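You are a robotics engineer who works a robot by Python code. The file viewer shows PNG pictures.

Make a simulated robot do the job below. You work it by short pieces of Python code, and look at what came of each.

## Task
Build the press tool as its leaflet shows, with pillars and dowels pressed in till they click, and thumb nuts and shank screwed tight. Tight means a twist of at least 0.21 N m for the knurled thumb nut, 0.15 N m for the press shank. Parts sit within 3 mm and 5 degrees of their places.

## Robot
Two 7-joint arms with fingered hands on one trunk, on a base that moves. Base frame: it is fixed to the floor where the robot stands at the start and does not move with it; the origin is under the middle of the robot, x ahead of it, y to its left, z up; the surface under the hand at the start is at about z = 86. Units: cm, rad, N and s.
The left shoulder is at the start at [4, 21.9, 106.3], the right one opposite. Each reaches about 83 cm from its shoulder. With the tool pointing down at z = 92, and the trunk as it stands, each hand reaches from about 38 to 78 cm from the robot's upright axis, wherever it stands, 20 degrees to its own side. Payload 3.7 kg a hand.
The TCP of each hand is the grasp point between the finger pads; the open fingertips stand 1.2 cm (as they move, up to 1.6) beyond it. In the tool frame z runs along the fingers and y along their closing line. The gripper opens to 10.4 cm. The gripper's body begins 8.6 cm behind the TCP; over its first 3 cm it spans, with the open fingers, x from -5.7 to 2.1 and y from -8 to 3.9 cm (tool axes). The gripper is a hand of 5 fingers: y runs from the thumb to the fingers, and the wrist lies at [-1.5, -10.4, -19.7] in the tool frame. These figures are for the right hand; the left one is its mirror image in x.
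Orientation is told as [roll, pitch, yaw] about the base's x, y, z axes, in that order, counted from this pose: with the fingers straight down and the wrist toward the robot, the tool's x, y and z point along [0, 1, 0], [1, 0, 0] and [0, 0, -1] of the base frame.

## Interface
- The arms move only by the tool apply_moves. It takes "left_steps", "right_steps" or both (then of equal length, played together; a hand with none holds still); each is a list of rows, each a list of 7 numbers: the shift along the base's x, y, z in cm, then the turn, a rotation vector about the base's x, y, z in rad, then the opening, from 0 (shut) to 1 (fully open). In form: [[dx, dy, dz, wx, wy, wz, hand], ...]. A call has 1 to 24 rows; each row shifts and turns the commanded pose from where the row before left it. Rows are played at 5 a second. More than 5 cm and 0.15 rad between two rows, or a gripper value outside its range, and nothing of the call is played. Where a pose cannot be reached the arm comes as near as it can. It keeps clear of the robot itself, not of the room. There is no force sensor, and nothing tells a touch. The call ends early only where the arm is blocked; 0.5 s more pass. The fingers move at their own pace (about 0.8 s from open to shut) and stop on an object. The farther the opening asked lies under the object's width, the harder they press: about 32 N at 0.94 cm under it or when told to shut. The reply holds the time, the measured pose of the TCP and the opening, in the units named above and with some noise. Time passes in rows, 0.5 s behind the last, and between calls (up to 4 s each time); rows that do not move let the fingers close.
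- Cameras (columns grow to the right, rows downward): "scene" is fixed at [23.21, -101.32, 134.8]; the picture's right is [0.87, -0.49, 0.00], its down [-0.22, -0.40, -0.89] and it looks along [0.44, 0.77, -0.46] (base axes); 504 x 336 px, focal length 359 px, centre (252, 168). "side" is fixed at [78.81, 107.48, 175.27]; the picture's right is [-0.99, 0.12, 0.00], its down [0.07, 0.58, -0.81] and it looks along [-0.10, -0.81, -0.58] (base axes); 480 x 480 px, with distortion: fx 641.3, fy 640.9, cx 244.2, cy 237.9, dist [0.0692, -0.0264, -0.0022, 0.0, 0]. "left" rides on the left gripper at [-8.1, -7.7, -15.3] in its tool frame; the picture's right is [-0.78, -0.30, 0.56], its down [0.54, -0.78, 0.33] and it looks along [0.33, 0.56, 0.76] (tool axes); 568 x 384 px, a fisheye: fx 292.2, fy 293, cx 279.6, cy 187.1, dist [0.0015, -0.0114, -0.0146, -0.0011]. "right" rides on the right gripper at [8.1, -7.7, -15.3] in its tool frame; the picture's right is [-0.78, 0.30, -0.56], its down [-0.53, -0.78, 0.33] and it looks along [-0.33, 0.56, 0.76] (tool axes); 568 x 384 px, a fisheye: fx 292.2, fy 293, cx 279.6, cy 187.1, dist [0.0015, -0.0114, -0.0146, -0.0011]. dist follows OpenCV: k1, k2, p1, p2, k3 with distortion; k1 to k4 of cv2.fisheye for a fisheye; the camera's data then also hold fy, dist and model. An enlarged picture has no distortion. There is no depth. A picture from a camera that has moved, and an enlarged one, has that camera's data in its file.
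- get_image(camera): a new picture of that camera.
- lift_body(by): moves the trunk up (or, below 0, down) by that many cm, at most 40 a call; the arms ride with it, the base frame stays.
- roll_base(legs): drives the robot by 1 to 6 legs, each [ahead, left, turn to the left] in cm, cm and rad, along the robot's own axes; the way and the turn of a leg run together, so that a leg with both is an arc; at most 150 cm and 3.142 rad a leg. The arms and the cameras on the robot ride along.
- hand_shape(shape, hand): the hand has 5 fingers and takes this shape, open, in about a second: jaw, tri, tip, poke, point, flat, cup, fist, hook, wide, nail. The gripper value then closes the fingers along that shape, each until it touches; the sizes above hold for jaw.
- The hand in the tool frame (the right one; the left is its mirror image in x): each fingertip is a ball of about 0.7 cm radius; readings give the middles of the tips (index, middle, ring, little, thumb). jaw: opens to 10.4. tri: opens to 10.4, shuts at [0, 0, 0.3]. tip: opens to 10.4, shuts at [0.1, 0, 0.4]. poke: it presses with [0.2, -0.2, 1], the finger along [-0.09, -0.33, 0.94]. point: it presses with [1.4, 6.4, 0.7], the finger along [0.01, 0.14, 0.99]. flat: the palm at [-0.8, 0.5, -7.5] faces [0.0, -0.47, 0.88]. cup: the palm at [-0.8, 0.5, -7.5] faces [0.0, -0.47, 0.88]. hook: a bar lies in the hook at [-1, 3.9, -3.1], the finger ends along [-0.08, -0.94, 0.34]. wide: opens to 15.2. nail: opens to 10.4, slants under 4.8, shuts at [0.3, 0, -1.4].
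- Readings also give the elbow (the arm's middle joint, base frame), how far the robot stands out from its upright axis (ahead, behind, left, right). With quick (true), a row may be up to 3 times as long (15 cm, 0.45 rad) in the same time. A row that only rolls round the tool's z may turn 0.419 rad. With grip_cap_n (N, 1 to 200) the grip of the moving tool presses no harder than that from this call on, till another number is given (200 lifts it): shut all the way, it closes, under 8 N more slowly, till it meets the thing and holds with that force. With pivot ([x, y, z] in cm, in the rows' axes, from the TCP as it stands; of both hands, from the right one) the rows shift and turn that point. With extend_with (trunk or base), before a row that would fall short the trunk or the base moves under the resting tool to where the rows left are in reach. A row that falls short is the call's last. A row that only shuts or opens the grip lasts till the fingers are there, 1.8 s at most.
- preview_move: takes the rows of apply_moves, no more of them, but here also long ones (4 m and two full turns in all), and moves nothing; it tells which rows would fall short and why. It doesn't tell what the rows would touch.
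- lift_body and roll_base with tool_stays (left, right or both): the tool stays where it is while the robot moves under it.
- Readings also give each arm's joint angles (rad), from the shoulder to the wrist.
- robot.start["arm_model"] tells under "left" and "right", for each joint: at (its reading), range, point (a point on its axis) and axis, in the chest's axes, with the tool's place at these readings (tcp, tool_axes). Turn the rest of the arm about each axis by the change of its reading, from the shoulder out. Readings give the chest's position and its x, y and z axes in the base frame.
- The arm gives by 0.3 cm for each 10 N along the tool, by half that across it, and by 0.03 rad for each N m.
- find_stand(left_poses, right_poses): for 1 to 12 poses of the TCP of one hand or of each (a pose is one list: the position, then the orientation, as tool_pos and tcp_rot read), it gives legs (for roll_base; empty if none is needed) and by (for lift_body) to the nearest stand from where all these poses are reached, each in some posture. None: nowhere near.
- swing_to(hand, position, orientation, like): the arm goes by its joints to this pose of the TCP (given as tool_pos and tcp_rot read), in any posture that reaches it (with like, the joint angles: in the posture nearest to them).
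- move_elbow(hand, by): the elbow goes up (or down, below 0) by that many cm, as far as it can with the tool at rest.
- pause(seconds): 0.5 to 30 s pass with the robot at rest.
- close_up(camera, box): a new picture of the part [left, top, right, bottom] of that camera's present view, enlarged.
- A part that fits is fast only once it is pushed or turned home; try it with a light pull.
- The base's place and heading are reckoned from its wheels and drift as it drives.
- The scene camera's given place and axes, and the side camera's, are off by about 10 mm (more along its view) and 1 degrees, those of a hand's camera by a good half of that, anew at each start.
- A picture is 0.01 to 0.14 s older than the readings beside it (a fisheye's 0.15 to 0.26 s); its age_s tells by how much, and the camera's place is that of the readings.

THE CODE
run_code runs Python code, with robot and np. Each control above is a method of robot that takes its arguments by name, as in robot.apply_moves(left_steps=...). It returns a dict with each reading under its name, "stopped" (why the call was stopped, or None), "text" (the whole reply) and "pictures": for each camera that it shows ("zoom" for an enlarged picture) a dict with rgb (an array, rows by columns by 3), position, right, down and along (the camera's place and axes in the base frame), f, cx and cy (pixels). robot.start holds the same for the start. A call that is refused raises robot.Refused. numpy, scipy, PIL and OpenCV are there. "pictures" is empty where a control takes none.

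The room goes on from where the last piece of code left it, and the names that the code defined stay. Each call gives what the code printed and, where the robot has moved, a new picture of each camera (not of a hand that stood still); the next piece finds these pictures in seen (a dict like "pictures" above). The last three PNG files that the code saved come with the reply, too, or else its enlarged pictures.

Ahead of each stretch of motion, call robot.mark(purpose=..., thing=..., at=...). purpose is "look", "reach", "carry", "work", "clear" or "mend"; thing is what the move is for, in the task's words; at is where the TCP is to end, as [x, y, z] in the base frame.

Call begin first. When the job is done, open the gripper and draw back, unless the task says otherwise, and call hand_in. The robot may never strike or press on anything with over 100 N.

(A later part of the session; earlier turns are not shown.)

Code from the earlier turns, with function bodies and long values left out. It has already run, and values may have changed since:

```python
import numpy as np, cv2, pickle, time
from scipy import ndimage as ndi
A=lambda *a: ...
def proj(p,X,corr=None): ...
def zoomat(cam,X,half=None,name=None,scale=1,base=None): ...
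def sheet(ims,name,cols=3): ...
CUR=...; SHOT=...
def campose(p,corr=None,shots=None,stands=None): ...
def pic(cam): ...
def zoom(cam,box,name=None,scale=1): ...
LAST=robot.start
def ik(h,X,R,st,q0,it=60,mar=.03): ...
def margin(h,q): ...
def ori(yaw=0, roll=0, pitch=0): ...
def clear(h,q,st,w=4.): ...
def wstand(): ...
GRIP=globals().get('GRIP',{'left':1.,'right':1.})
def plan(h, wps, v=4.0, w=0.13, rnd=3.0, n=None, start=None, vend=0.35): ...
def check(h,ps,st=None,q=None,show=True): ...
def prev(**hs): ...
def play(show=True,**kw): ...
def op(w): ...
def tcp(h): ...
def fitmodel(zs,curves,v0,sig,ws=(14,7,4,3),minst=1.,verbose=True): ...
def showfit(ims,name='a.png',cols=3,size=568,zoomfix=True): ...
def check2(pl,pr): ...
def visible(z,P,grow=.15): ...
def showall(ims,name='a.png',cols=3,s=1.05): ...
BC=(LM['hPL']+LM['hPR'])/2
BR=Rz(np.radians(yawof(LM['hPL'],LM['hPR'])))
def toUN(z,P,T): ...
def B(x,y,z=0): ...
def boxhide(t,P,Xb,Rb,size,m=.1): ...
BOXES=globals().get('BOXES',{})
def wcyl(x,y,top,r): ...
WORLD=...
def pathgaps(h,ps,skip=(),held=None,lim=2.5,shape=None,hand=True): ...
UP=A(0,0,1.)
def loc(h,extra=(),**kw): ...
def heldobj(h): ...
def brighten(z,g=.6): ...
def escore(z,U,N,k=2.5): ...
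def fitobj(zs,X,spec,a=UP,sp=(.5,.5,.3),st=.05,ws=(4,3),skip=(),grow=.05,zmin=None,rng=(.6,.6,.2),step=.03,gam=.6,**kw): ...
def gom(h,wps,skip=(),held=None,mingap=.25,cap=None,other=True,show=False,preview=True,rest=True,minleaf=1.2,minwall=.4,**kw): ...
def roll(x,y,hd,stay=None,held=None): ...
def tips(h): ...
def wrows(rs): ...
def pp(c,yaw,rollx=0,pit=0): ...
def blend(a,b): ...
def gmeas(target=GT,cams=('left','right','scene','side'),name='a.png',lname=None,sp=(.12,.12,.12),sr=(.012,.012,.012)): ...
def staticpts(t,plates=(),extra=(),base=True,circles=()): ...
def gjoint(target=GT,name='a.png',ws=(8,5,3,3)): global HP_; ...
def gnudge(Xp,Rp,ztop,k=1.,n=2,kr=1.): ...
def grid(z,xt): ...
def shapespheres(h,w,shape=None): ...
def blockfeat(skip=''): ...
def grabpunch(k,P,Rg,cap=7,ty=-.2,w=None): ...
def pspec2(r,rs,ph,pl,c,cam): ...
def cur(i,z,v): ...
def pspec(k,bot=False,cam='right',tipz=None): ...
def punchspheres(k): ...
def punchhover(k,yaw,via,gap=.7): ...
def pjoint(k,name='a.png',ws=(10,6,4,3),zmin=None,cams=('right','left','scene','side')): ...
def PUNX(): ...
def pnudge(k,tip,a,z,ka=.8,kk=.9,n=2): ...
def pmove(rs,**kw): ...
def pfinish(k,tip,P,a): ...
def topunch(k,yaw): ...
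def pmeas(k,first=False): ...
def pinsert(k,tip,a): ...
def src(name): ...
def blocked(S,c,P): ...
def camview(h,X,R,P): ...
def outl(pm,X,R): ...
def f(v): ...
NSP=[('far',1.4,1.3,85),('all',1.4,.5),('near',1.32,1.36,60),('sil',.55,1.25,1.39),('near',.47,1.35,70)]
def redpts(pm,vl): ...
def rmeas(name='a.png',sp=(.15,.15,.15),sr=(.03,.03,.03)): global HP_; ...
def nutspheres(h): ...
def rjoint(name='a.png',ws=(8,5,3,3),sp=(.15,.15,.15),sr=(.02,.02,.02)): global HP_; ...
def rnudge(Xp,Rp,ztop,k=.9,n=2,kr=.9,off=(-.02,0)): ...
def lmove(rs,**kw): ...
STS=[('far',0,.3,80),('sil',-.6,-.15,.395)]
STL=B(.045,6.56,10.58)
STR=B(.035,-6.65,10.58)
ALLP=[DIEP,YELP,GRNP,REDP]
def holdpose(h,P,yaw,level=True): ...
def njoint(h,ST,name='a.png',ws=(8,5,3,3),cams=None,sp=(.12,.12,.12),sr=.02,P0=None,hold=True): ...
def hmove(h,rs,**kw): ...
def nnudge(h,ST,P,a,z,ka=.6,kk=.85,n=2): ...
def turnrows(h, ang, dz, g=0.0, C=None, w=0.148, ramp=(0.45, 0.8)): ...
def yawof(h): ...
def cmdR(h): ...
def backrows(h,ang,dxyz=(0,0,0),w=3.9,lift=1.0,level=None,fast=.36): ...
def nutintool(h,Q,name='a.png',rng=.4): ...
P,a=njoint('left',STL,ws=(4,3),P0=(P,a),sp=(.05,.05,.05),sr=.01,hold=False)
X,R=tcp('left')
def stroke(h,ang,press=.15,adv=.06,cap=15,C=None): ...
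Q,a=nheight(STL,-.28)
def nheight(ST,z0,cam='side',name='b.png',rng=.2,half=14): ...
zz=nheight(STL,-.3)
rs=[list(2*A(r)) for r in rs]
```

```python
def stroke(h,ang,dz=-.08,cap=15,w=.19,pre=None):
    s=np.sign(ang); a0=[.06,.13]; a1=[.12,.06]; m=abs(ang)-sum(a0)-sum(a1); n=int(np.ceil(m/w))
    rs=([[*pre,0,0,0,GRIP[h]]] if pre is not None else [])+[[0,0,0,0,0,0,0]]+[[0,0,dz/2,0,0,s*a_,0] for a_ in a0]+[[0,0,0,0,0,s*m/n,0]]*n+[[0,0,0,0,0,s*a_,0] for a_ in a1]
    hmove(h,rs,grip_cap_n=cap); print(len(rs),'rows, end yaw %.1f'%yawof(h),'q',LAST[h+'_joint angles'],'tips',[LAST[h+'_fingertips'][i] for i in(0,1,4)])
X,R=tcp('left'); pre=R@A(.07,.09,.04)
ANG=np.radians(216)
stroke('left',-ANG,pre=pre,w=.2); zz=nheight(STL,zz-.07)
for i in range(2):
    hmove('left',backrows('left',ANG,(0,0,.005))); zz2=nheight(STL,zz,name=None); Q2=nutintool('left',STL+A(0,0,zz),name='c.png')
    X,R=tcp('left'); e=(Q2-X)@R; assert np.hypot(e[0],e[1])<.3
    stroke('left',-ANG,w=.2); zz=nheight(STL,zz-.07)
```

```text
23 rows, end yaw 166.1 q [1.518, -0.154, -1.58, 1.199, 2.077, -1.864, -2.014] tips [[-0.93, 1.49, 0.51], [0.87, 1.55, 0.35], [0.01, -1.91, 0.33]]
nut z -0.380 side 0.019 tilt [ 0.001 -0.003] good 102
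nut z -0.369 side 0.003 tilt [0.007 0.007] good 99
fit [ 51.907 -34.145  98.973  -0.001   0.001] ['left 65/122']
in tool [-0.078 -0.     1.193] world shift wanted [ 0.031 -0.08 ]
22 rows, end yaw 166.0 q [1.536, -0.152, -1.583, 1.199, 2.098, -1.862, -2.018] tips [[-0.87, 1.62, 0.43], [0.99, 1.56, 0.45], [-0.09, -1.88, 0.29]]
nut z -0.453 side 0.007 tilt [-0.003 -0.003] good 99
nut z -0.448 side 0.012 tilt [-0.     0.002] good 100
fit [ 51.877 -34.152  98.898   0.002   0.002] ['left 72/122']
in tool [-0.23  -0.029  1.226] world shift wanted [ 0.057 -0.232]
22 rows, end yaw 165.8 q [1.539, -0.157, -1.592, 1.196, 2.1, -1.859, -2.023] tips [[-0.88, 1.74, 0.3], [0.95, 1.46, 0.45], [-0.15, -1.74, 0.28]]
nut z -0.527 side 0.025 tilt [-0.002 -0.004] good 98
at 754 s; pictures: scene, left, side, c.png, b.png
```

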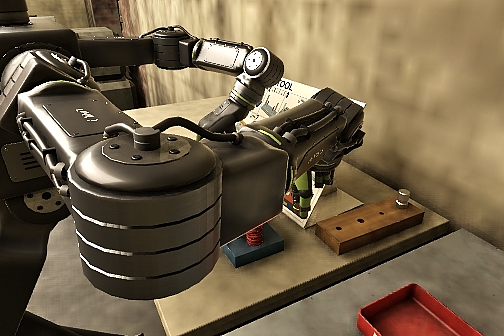

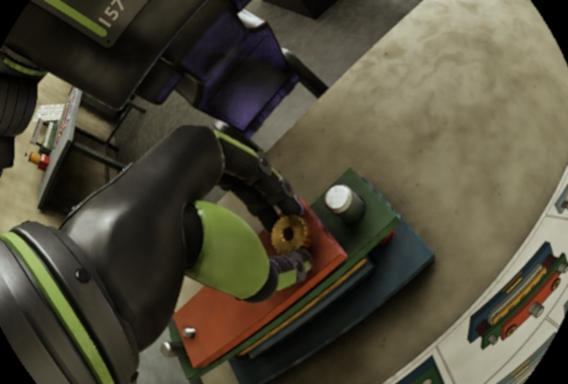

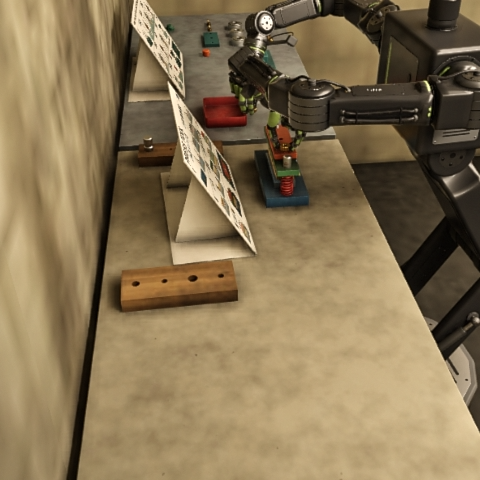

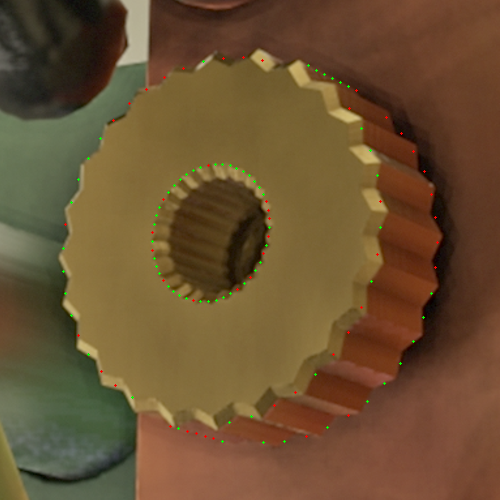

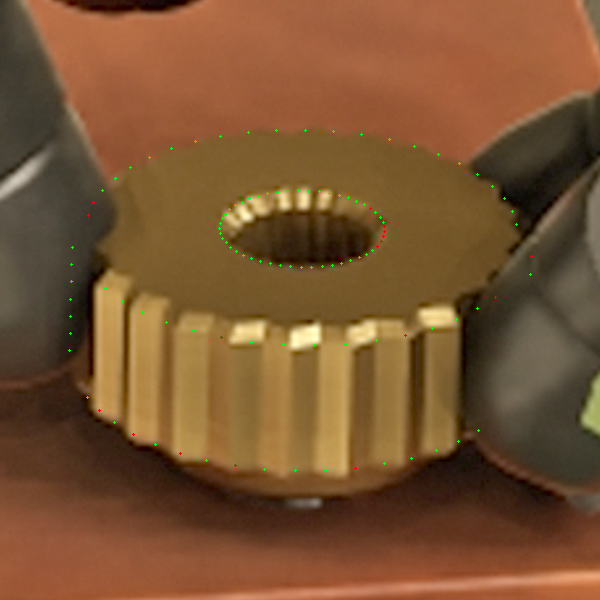

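```python
for i in range(2):
    hmove('left',backrows('left',ANG,(0,-.05 if i==0 else 0,.03))); Q2=nutintool('left',STL+A(0,0,zz),name='c.png')
    X,R=tcp('left'); e=(Q2-X)@R; assert np.hypot(e[0],e[1])<.3
    stroke('left',-ANG,w=.2); zz=nheight(STL,zz-.07)
zs=[zoomat('side',STL+A(0,0,-.5),24),zoomat('right',STR+A(0,0,-.5),40),zoomat('left',STL,50)]; sheet(zs,'a.png',3)
```

```text
fit [ 51.822 -33.974  98.831   0.002   0.   ] ['left 73/122']
in tool [ 0.11  -0.156  1.375] world shift wanted [-0.185  0.037]
22 rows, end yaw 165.9 q [1.522, -0.152, -1.571, 1.204, 2.079, -1.871, -2.011] tips [[-0.87, 1.39, 0.34], [0.89, 1.51, 0.44], [0.06, -1.89, 0.26]]
nut z -0.599 side 0.017 tilt [-0.001 -0.003] good 101
fit [ 51.938 -33.918  98.757  -0.002   0.   ] ['left 70/122']
in tool [ 0.113 -0.09   1.525] world shift wanted [-0.123  0.068]
22 rows, end yaw 165.9 q [1.527, -0.154, -1.581, 1.196, 2.093, -1.866, -2.019] tips [[-0.95, 1.58, 0.38], [0.92, 1.48, 0.4], [-0.07, -1.89, 0.13]]
nut z -0.667 side -0.012 tilt [0.002 0.001] good 107
at 776 s; pictures: scene, side, c.png, b.png, a.png
```

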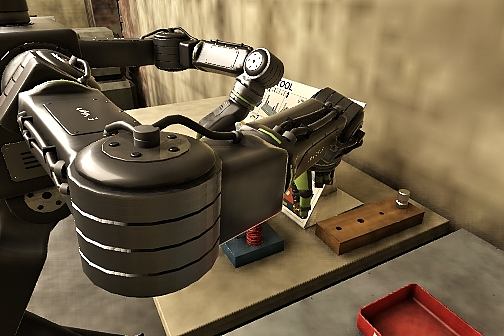

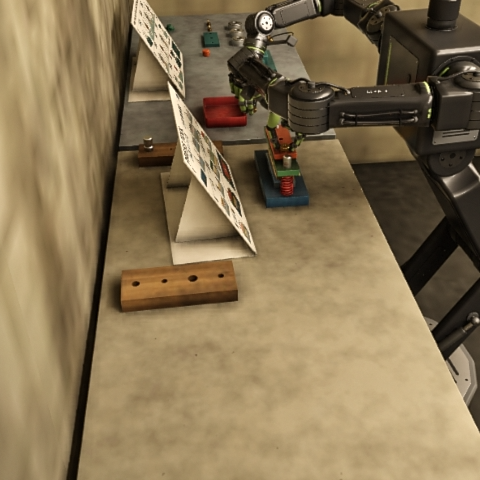

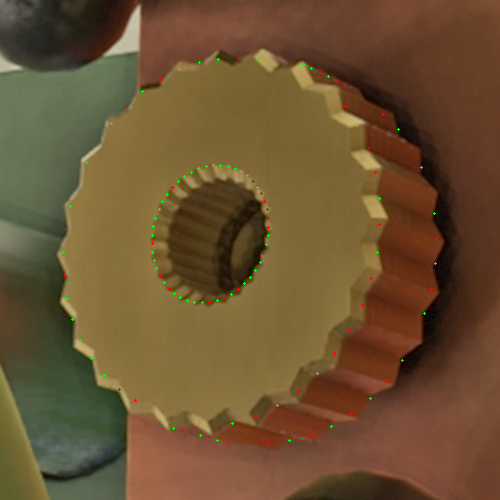

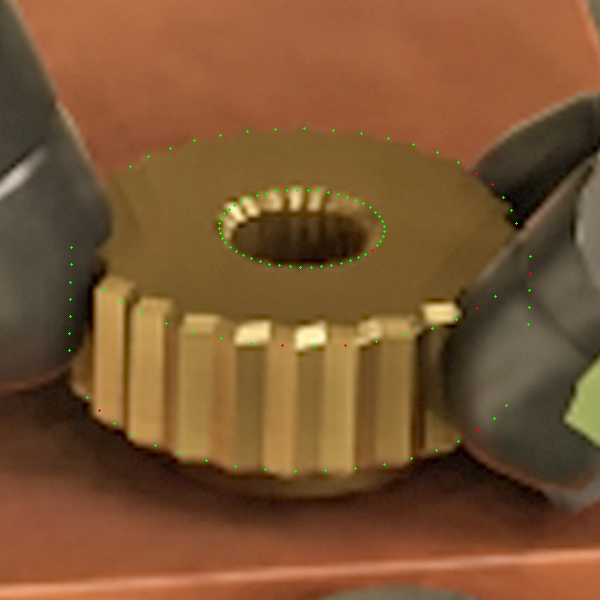

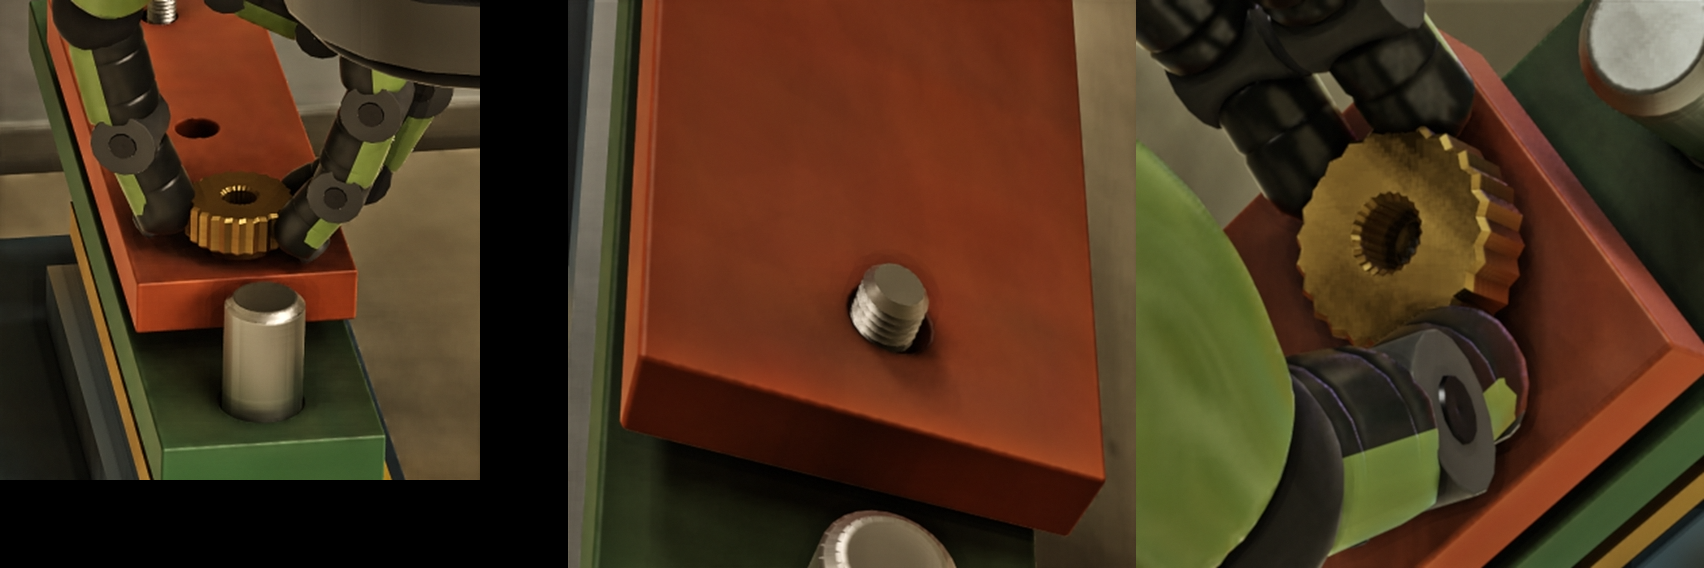

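```python
WORLD['nutL']=wcyl(STL[0],STL[1],STL[2]+zz+1.4,1.4); BOXES['nL']=(STL+A(0,0,zz+1.4),np.eye(3),(1.1,1.1,1.4)); zzL=zz
st0=wstand(); print(st0,robot.start.get('chest'),[k for k in LAST if 'chest' in k or 'trunk' in k])
for d in [(0,0,0),(-8,0,0),(-10,2,0),(0,0,15)]:
    st=st0+A(*d,0); print(d)
    for tgt in (STR+A(0,0,1),B(0,0,13.3)):
        out={}
        for sg in(1,-1):
            q=A(LAST['right_joint angles']); q,e=ik('right',tgt,ori(90),st,q,mar=.3)
            for yaw in range(90,90+sg*200,sg*15):
                q,e=ik('right',tgt,ori(yaw),st,q,mar=.3); q,e=ik('right',tgt,ori(yaw),st,q,mar=.05); c=clear('right',q,st,3.5)
                if e>.05: break
                out[yaw]='%d:%.2f(%d)%s'%(yaw,margin('right',q).min(),margin('right',q).argmin(),'' if min(c['leaf'],c['chest'])>3 else '!')
        print('  ',' '.join(out[k] for k in sorted(out)))
```

```text
[ 17.27  -28.073 122.03    0.068] None ['trunk travel left (down, up)', 'chest position', 'chest axes']
(0, 0, 0)
   60:0.13(3) 75:0.23(3) 90:0.33(3) 105:0.42(3) 120:0.48(5) 135:0.31(5) 150:0.30(5) 165:0.30(5) 180:0.30(5) 195:0.31(5) 210:0.30(5) 225:0.31(5) 240:0.19(6) 255:0.05(6)
   60:0.09(3) 75:0.19(3) 90:0.29(3) 105:0.39(3) 120:0.48(5) 135:0.33(5) 150:0.30(5) 165:0.30(5) 180:0.30(5) 195:0.30(5) 210:0.31(5) 225:0.30(5) 240:0.25(6) 255:0.11(6)
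(-8, 0, 0)
   -90:0.10(6) -75:0.25(6) -60:0.30(5) -45:0.26(3) -30:0.19(3) -15:0.15(3) 0:0.14(3) 15:0.17(3) 30:0.23(3) 45:0.32(3) 60:0.42(3) 75:0.53(3) 90:0.65(3) 105:0.49(5) 120:0.33(5) 135:0.30(5) 150:0.30(5) 165:0.30(5) 180:0.30(5) 195:0.31(5) 210:0.24(6) 225:0.10(6)
   -105:0.05(6) -90:0.09(6) -75:0.22(6) -60:0.30(5) -45:0.30(5) -30:0.27(3) -15:0.21(3) 0:0.18(3) 15:0.19(3) 30:0.23(3) 45:0.30(3) 60:0.39(3) 75:0.50(3) 90:0.61(3) 105:0.50(5) 120:0.35(5) 135:0.30(5) 150:0.30(5) 165:0.30(5) 180:0.30(5) 195:0.30(5) 210:0.28(6) 225:0.16(6) 240:0.05(6)
(-10, 2, 0)
   -105:0.05(6) -90:0.18(6) -75:0.30(5) -60:0.30(5) -45:0.31(5) -30:0.25(3) -15:0.22(3) 0:0.22(3) 15:0.25(3) 30:0.32(3) 45:0.41(3) 60:0.52(3) 75:0.63(3) 90:0.61(5) 105:0.45(5) 120:0.30(5) 135:0.30(5) 150:0.30(5) 165:0.30(5) 180:0.30(5) 195:0.27(5) 210:0.16(6) 225:0.05(6)
   -105:0.05(6) -90:0.15(6) -75:0.28(6) -60:0.30(5) -45:0.30(5) -30:0.31(5) -15:0.26(3) 0:0.24(3) 15:0.25(3) 30:0.30(3) 45:0.38(3) 60:0.47(3) 75:0.59(3) 90:0.60(5) 105:0.46(5) 120:0.31(5) 135:0.30(5) 150:0.30(5) 165:0.30(5) 180:0.30(5) 195:0.29(5) 210:0.22(6) 225:0.08(6)
(0, 0, 15)
   -60:0.15(6) -45:0.19(3) -30:0.13(3) -15:0.10(3) 0:0.09(3) 15:0.11(3) 30:0.16(3) 45:0.23(3) 60:0.32(3) 75:0.41(3) 90:0.50(3) 105:0.59(3) 120:0.66(3) 135:0.58(5) 150:0.43(5) 165:0.30(5) 180:0.30(5) 195:0.31(5) 210:0.30(5) 225:0.31(5) 240:0.24(6) 255:0.12(6)
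   -60:0.05(6) -45:0.20(6) -30:0.18(3) -15:0.12(3) 0:0.09(3) 15:0.09(3) 30:0.12(3) 45:0.17(3) 60:0.25(3) 75:0.34(3) 90:0.43(3) 105:0.53(3) 120:0.62(3) 135:0.59(5) 150:0.44(5) 165:0.31(5) 180:0.30(5) 195:0.31(5) 210:0.30(5) 225:0.31(5) 240:0.30(5) 255:0.18(6) 270:0.06(6)
at 776 s; pictures: none, as the robot has not moved
```

```python
print(src('leg_to')); print(src('ridecheck')); print(src('got')); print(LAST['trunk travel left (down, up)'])
X,R=tcp('left')
wl=[(X+A(0,0,2.2),None,None,1.2),(A(53,-29,103.3),ori(-150),None),(A(54,-24,103),ori(-100),None),(A(54,-21.4,102.5),ori(-60),None)]
GRIP['left']=op(3.9); pl=plan('left',wl,rnd=2,w=.14); GRIP['left']=0.
check('left',pl); pathgaps('left',pl,lim=3); check2(pl,[(*tcp('right'),0)]); prev(left=pl)
print(camview('left',A(45,-22,102.5),ori(-60),STR),camview('left',A(45,-22,102.5),ori(-60),B(0,0,10)))
```

```text
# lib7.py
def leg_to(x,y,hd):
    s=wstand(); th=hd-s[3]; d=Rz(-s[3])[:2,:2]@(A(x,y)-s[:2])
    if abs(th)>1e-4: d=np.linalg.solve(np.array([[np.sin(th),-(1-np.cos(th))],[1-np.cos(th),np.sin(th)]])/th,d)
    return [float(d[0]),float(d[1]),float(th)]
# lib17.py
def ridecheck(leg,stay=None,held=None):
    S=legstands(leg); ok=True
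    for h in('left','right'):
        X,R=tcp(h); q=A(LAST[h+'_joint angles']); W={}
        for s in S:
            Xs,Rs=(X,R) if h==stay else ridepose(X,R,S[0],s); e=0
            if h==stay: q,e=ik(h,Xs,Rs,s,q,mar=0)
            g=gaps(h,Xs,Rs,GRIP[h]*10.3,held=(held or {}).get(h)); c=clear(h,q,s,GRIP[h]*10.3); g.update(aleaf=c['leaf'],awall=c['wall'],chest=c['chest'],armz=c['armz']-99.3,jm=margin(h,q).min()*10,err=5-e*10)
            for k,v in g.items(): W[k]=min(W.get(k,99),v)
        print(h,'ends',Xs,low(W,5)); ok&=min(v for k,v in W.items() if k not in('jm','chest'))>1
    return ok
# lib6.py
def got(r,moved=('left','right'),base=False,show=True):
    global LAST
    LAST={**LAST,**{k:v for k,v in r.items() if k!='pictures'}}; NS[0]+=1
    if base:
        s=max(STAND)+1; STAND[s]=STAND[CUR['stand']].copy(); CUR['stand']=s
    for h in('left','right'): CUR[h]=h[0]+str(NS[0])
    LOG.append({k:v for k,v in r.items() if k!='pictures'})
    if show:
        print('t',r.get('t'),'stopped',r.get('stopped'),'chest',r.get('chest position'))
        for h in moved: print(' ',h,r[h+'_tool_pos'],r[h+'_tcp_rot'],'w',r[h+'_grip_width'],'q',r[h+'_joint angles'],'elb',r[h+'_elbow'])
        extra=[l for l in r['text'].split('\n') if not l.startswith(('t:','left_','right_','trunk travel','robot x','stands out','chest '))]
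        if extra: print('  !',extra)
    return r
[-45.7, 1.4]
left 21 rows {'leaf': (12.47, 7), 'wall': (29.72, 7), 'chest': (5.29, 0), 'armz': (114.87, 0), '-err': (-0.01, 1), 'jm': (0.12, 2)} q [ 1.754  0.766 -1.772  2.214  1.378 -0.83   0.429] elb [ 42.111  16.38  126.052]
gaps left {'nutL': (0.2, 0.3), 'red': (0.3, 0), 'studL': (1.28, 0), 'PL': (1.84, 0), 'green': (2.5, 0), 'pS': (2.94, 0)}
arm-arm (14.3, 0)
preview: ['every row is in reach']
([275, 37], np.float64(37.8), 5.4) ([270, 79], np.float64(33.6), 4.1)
at 776 s; pictures: scene, side
```

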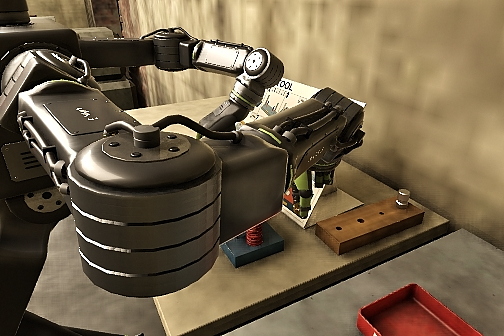

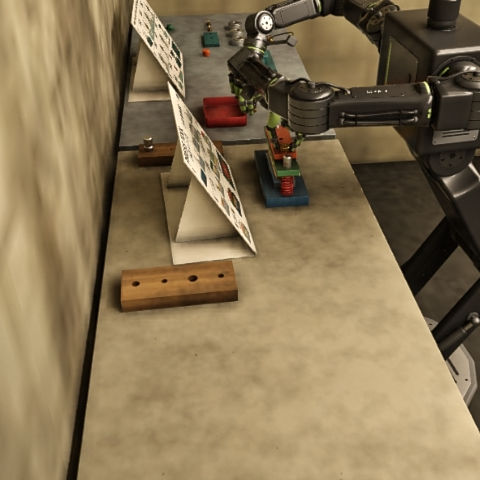

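```python
wl=[(X+A(0,0,2.2),None,None,1.2),(A(53,-30,103.3),ori(-150),None),(A(54.3,-26,103.2),ori(-100),None),(A(55,-23,103),ori(-55),None)]
robot.mark(purpose="clear", thing="left thumb nut", at=[55.,-23.,103.])
play(left=[[0,0,0,0,0,0,op(3.9)]],show=False,rest=False); pl=plan('left',wl,rnd=2,w=.14); play(left=pl,show=False)
s_=wstand(); robot.mark(purpose="carry", thing="right thumb nut", at=[float(v) for v in STR+A(0,0,1.1)])
roll(s_[0]-9*np.cos(s_[3]),s_[1]-9*np.sin(s_[3]),np.degrees(s_[3]),held={'right':nutspheres('right')})
loc('right',plates=ALLP,wide=True,name='a.png'); loc('left',plates=ALLP,name='b.png'); print(wstand())
```

```text
leg [-9. -0.  0.]
left ends [ 45.96  -23.748 103.035] {'jm': 3.26, 'PL': 3.86, 'err': 5.0, 'green': 5.81, 'nutL': 6.38}
right ends [ 48.368 -59.222  99.578] {'green': 4.58, 'PR': 4.81, 'err': 5.0, 'jm': 5.02, 'sprR': 6.09}
t 784.4 stopped None chest [8.57, -28.29, 121.8]
  left [46.55, -23.55, 103.08] [0.002, 0.001, -0.972] w 4.17 q [1.902, 0.675, -1.902, 2.189, 1.347, -0.761, 0.614] elb [34.66, 13.49, 129.58]
  right [48.43, -59.38, 99.54] [0.003, 0.001, 1.038] w 1.79 q [0.86, 1.564, -0.942, 2.007, 1.916, -0.96, -0.67] elb [17.72, -81.23, 121.75]
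stand [  8.292 -28.461 121.93    0.064] 3.689611677284897
wide [ 0.758  0.    -0.3   -0.2  ]
located right d [ 0.114  0.046 -0.271] [0.009 0.002 0.003] good 359/415 tcp [ 48.546 -59.15   99.124]
 stand [-0.07   0.236  0.008]
located left d [ 0.049 -0.095 -0.068] [ 0.002 -0.006 -0.   ] good 327/449 tcp [ 46.339 -23.661 102.947]
[  8.627 -28.315 121.93    0.067]
at 785 s; pictures: scene, right, left, side, a.png, b.png
```

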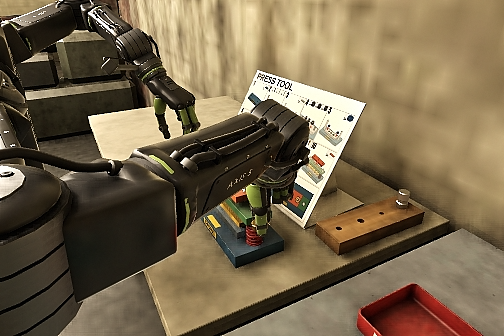

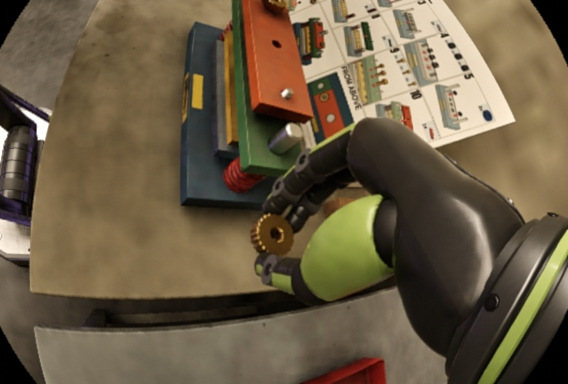

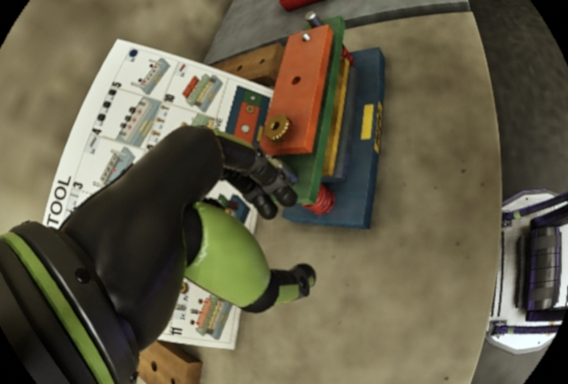

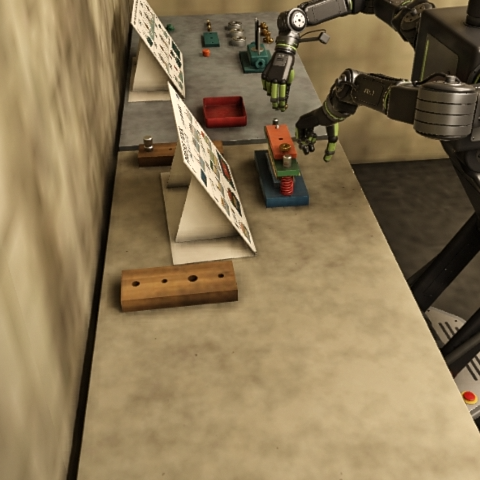

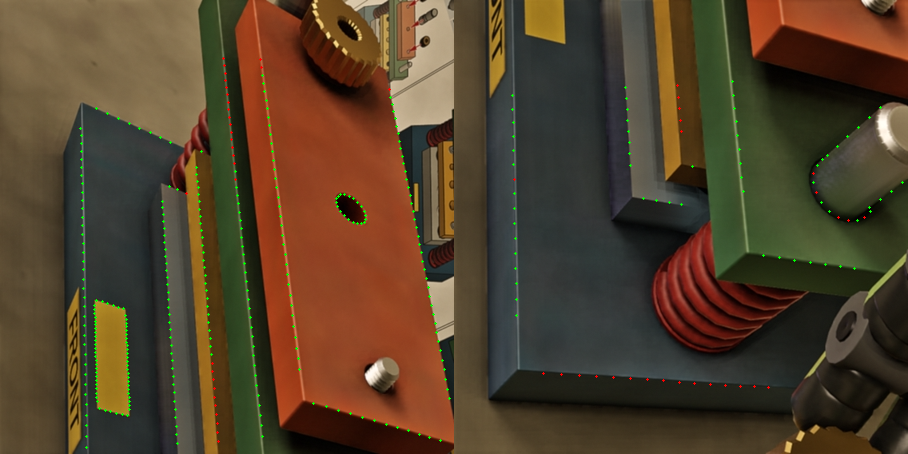

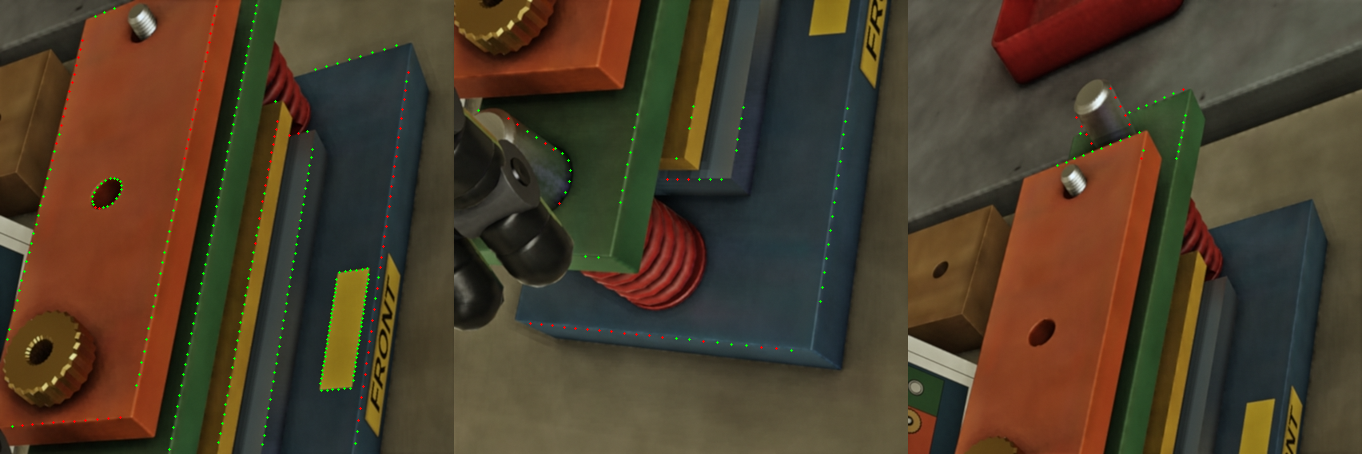

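```python
zs=[zoomat('right',STR-A(0,0,.3),20),zoomat('side',STR-A(0,0,.3),14),zoomat('left',STR-A(0,0,.3),16)]
Q,a,im=fitobj(zs,STR,STS,sp=(.1,.1,.06),st=.002,rng=(.15,.15,.1),skip=tuple(BOXES)); showfit(im,name='b.png',size=450); print((Q-BC)@BR); STR2=Q.copy()
P,a=heldobj('right'); z=zoomat('right',P+A(0,0,.8),40); Q2,a2,ims=fitobj([z,zoomat('side',P+A(0,0,.8),14),zoomat('scene',P+A(0,0,.8),14)],P,NSP,sp=(.3,.3,.3),st=.03,rng=(.3,.3,.3),skip=tuple(BOXES)); showfit(ims,name='c.png',size=450); print(Q2-P,a2,(tips('right')-Q2)@a2)
```

```text
fit [ 51.721 -47.316  99.315   0.      0.   ] ['right 34/34', 'side 8/28', 'left 26/28']
[ 0.01  -6.693 10.539]
fit [ 48.127 -59.4    98.213   0.01    0.034] ['right 60/107', 'side 43/49', 'scene 25/34']
[-0.288 -0.113  0.39 ] [0.01  0.034 0.999] [0.519 0.58  0.563]
at 785 s; pictures: b.png, c.png
```

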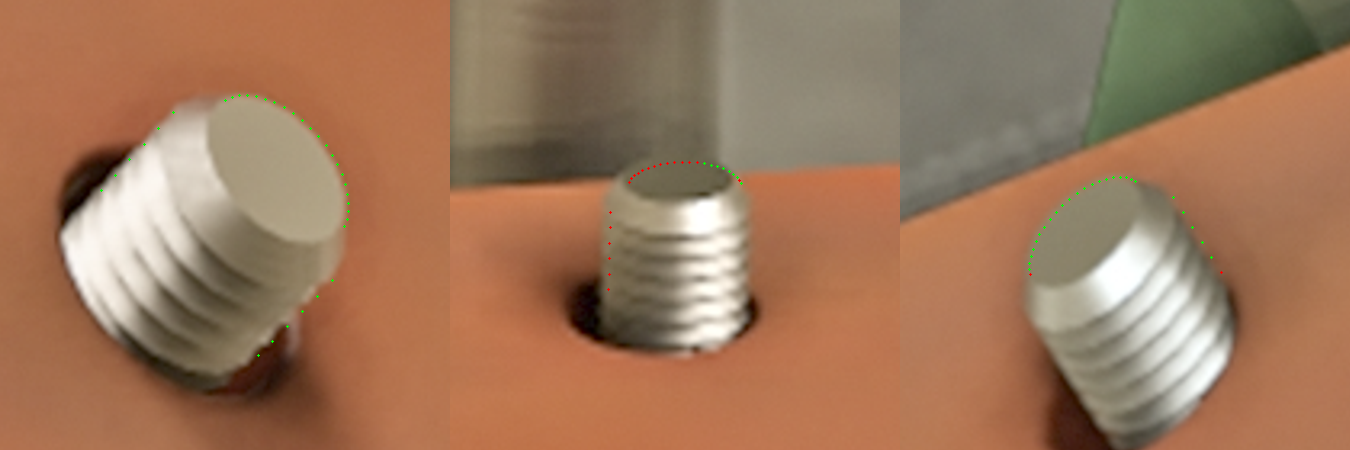

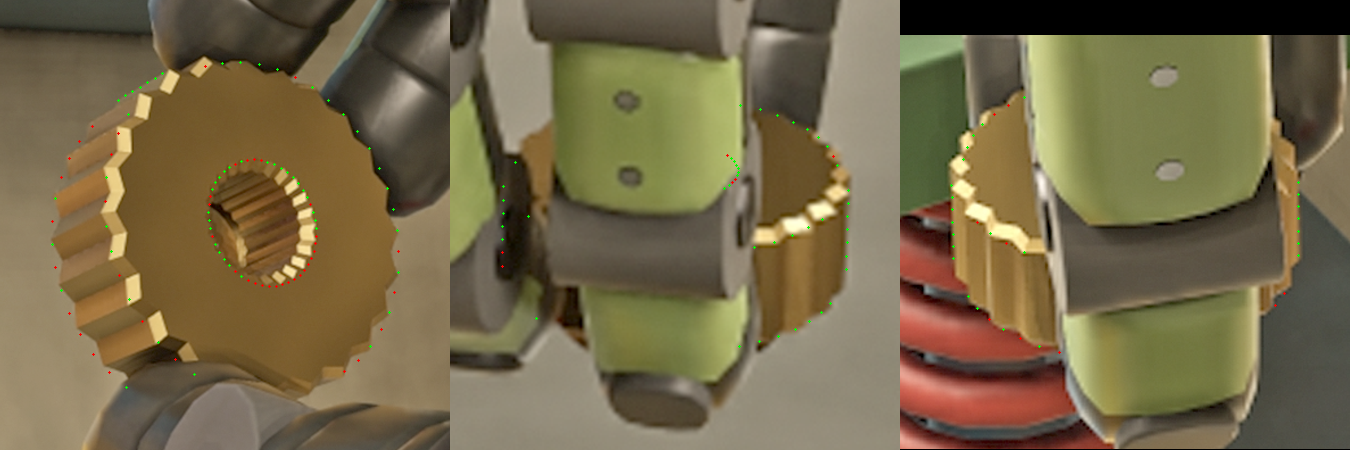

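```python
STR=B(.03,-6.67,10.58); SHOT[CUR['right']][5]=0.03
Xh,Rh=holdpose('right',STR+A(0,0,.8),150); X,R=tcp('right')
wr=[(A(49.3,-57,102.3),ori(80),None),(A(51.2,-51,102.9),ori(120),None),(Xh+A(0,0,.9),ori(145),None),(Xh,Rh,None,1.)]
gom('right',wr,held=nutspheres('right'),rnd=2.,cap=12)
P,a=heldobj('right'); loc('right',plates=ALLP,name='b.png',boxes=[(P+a*1.4,np.eye(3),(1.3,1.3,1.4))])
P,a=heldobj('right'); Q,a2,ims=fitobj([zoomat('side',P+A(0,0,.8),14),zoomat('right',P+A(0,0,.8),40),zoomat('left',P+A(0,0,.8),20)],P,NSP,sp=(.3,.3,.3),st=.03,rng=(.3,.3,.3),skip=tuple(BOXES)); showfit(ims,name='c.png',size=450); print(Q-P,a2,(Q-STR)@BR)
```

```text
right 15 rows {'leaf': (14.16, 15), 'wall': (30.77, 15), 'chest': (13.52, 15), 'armz': (108.19, 15), '-err': (-0.02, 0), 'jm': (0.02, 15)} q [ 1.193  0.738 -1.009  1.492  1.943 -1.983 -1.685] elb [ 38.543 -68.238 113.988]
gaps right {'studR': (0.89, 15), 'red': (1.55, 15), 'PR': (2.08, 11.3)}
arm-arm (13.5, 15)
preview: ['every row is in reach']
at [ 51.54  -47.043 101.437] want [ 51.599 -47.186 101.459] q [1.333, 0.792, -1.216, 1.511, 2.047, -1.874, -1.716] w 1.77
located right d [-0.35   0.188  0.022] [-0.022 -0.006 -0.005] good 115/164 tcp [ 51.19  -46.861 101.457]
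fit [ 51.38  -47.254 100.458   0.013  -0.024] ['side 91/116', 'right 51/106', 'left 13/64']
[ 0.035 -0.257  0.301] [ 0.013 -0.024  1.   ] [-0.362  0.033  1.102]
at 789 s; pictures: scene, right, side, b.png, c.png
```

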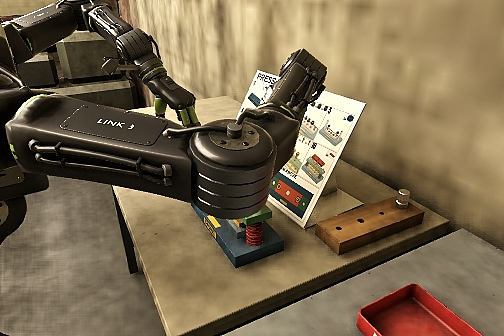

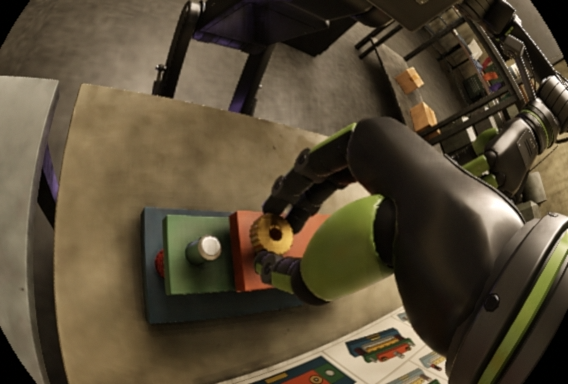

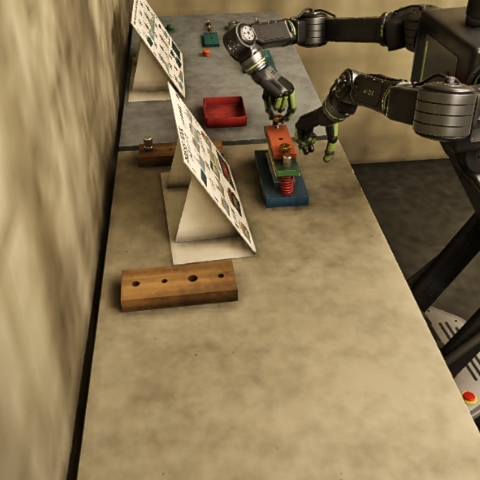

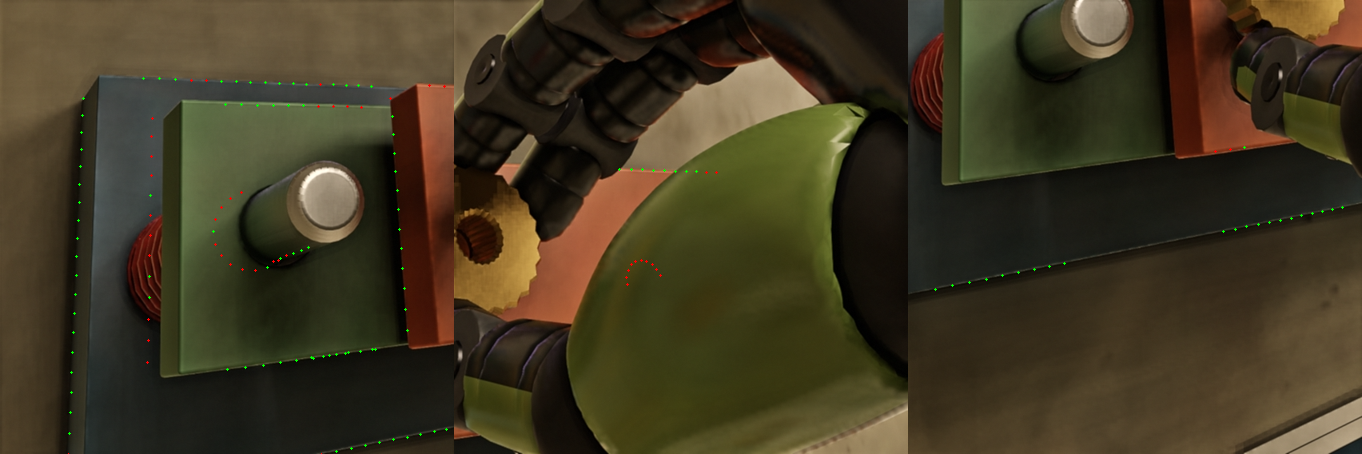

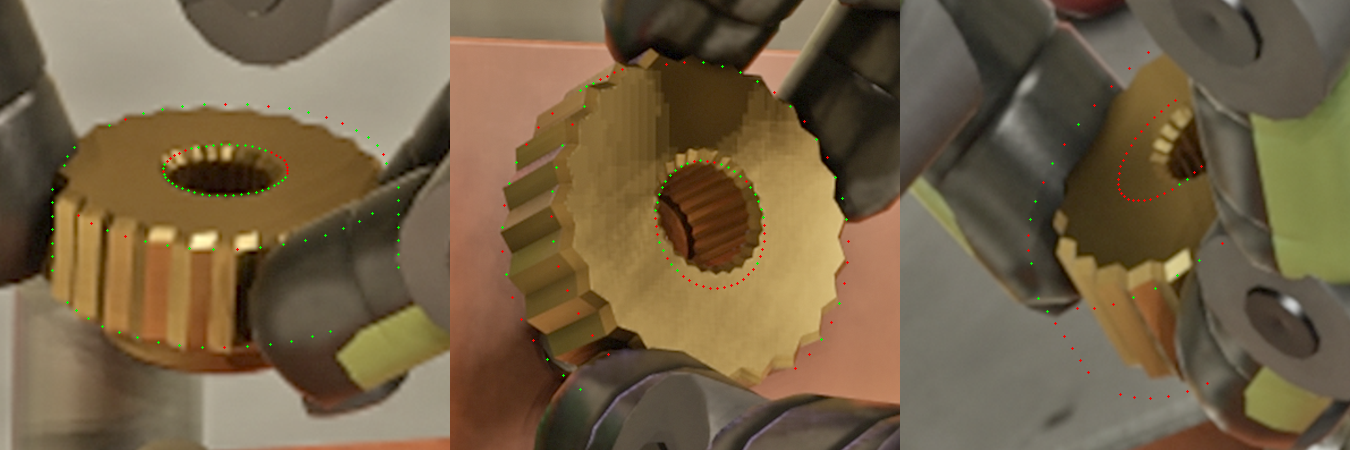

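```python
import io,contextlib
PTOP=[(B(0,-10.5,10.5),[('all',0,.64),('far',-.16,.8,70)]),(B(0,10.5,10.5),[('all',0,.82),('far',-.18,1.,70)])]
def multiloc(h,boxes=(),n=14,sd=(.004,.004,.003,.2,.2,.15),extra=None,name='b.png',seed=0,pts=None):
    b=pic(h); sh=CUR[h]; SHOT[sh]=np.zeros(6); t=campose(b)[1]; P,T=staticpts(t,ALLP,PTOP if extra is None else extra,True); ok=visible(b,P,.3,-.12)
    for bx in list(BOXES.values())+list(boxes): ok&=~boxhide(t,P,*bx)
    U=proj(b,P); ok&=(U[:,0]>6)&(U[:,0]<562)&(U[:,1]>6)&(U[:,1]<378)&(np.hypot(U[:,0]-280,U[:,1]-187)<290); P=P[ok]; T=T[ok]; U=U[ok]
    left=np.ones(len(P),bool); zs=[]; sets=[]; wt=1/np.linalg.norm(P-t,axis=1)
    for k in range(3):
        if left.sum()<20: break
        inn=(np.abs(U[:,None]-U[None]).max(2)<56)&left[None]; i=(inn*wt[None]).sum(1).argmax(); c=(U[inn[i]].min(0)+U[inn[i]].max(0))/2; c=np.clip(c,64,A(568,384)-64)
        z=brighten(zoom(h,[c[0]-64,c[1]-64,c[0]+64,c[1]+64]),.75); u=proj(z,P); m=(u.min(1)>8)&(u.max(1)<560)&left; left&=~m; left&=~inn[i]
        if m.sum()>5: zs.append(z); sets.append(m)
    sig=A(sd); L=[]
    def cur(i,z,v): SHOT[sh]=A(v); return toUN(z,P[sets[i]],T[sets[i]])
    for i,z in enumerate(zs):
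        U,N=cur(i,z,np.zeros(6)); J=np.stack([(cur(i,z,e*sig*.1)[0]-cur(i,z,-e*sig*.1)[0])/.2 for e in np.eye(6)]); Jn=np.einsum('kpc,pc->kp',J,N)
        s=np.arange(-60,60.1,.5); L.append((Jn,escore(z,U[:,None]+s[None,:,None]*N[:,None],N[:,None])))
    Jn=np.hstack([l[0] for l in L]); E=np.vstack([l[1] for l in L]); idx=np.arange(len(E)); rs=np.random.RandomState(seed); G=rs.randn(4000,6)*1.2
    for blur,k in((5,.5),(4,.3),(3,.15),(2,.08),(1,.04),(1,.02)):
        Eb=ndi.gaussian_filter1d(E,blur,axis=1); S=Eb[idx[None],np.clip((G@Jn*2+120.5).astype(int),0,240)].mean(1)-.002*(G**2).sum(1); top=G[np.argsort(-S)[:150]]
        G=np.vstack([top,top[rs.randint(0,150,3850)]+rs.randn(3850,6)*k*rs.rand(3850,1)])
    v0=top[0]*sig; v,ims=fitmodel(zs,cur,v0,sig*.7,ws=(4,3),verbose=False); SHOT[sh]=v.copy()
    print('multiloc',h,np.round(v,3),'good %d/%d'%(sum(len(it[0][1]) for z,it in ims),len(E)),tcp(h)[0])
    if name: showall(ims,name,cols=3,s=1.)
P,a=heldobj('right'); multiloc('right',boxes=[(P+a*1.4,np.eye(3),(1.4,1.4,1.4))]); multiloc('left',name='a.png')
P,a=heldobj('right'); Q,a2,ims=fitobj([zoomat('side',P+A(0,0,.8),14),zoomat('right',P+A(0,0,.8),40),zoomat('left',P+A(0,0,.8),20)],P,NSP,sp=(.3,.3,.3),st=.03,rng=(.3,.3,.3),skip=tuple(BOXES)); showfit(ims,name='c.png',size=450); print(Q-P,a2,(Q-STR)@BR)
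```

```text
multiloc right [ 0.006 -0.006 -0.002 -0.368 -0.511 -0.033] good 149/224 [ 51.177 -47.556 101.404]
multiloc left [-0.003 -0.011 -0.005 -0.097  0.092 -0.003] good 370/457 [ 46.262 -23.48  102.994]
fit [ 51.295 -47.801 100.185  -0.033  -0.021] ['side 79/112', 'right 60/107', 'left 47/60']
[-0.037 -0.146  0.084] [-0.033 -0.021  0.999] [-0.436 -0.516  0.83 ]
at 789 s; pictures: b.png, a.png, c.png
```

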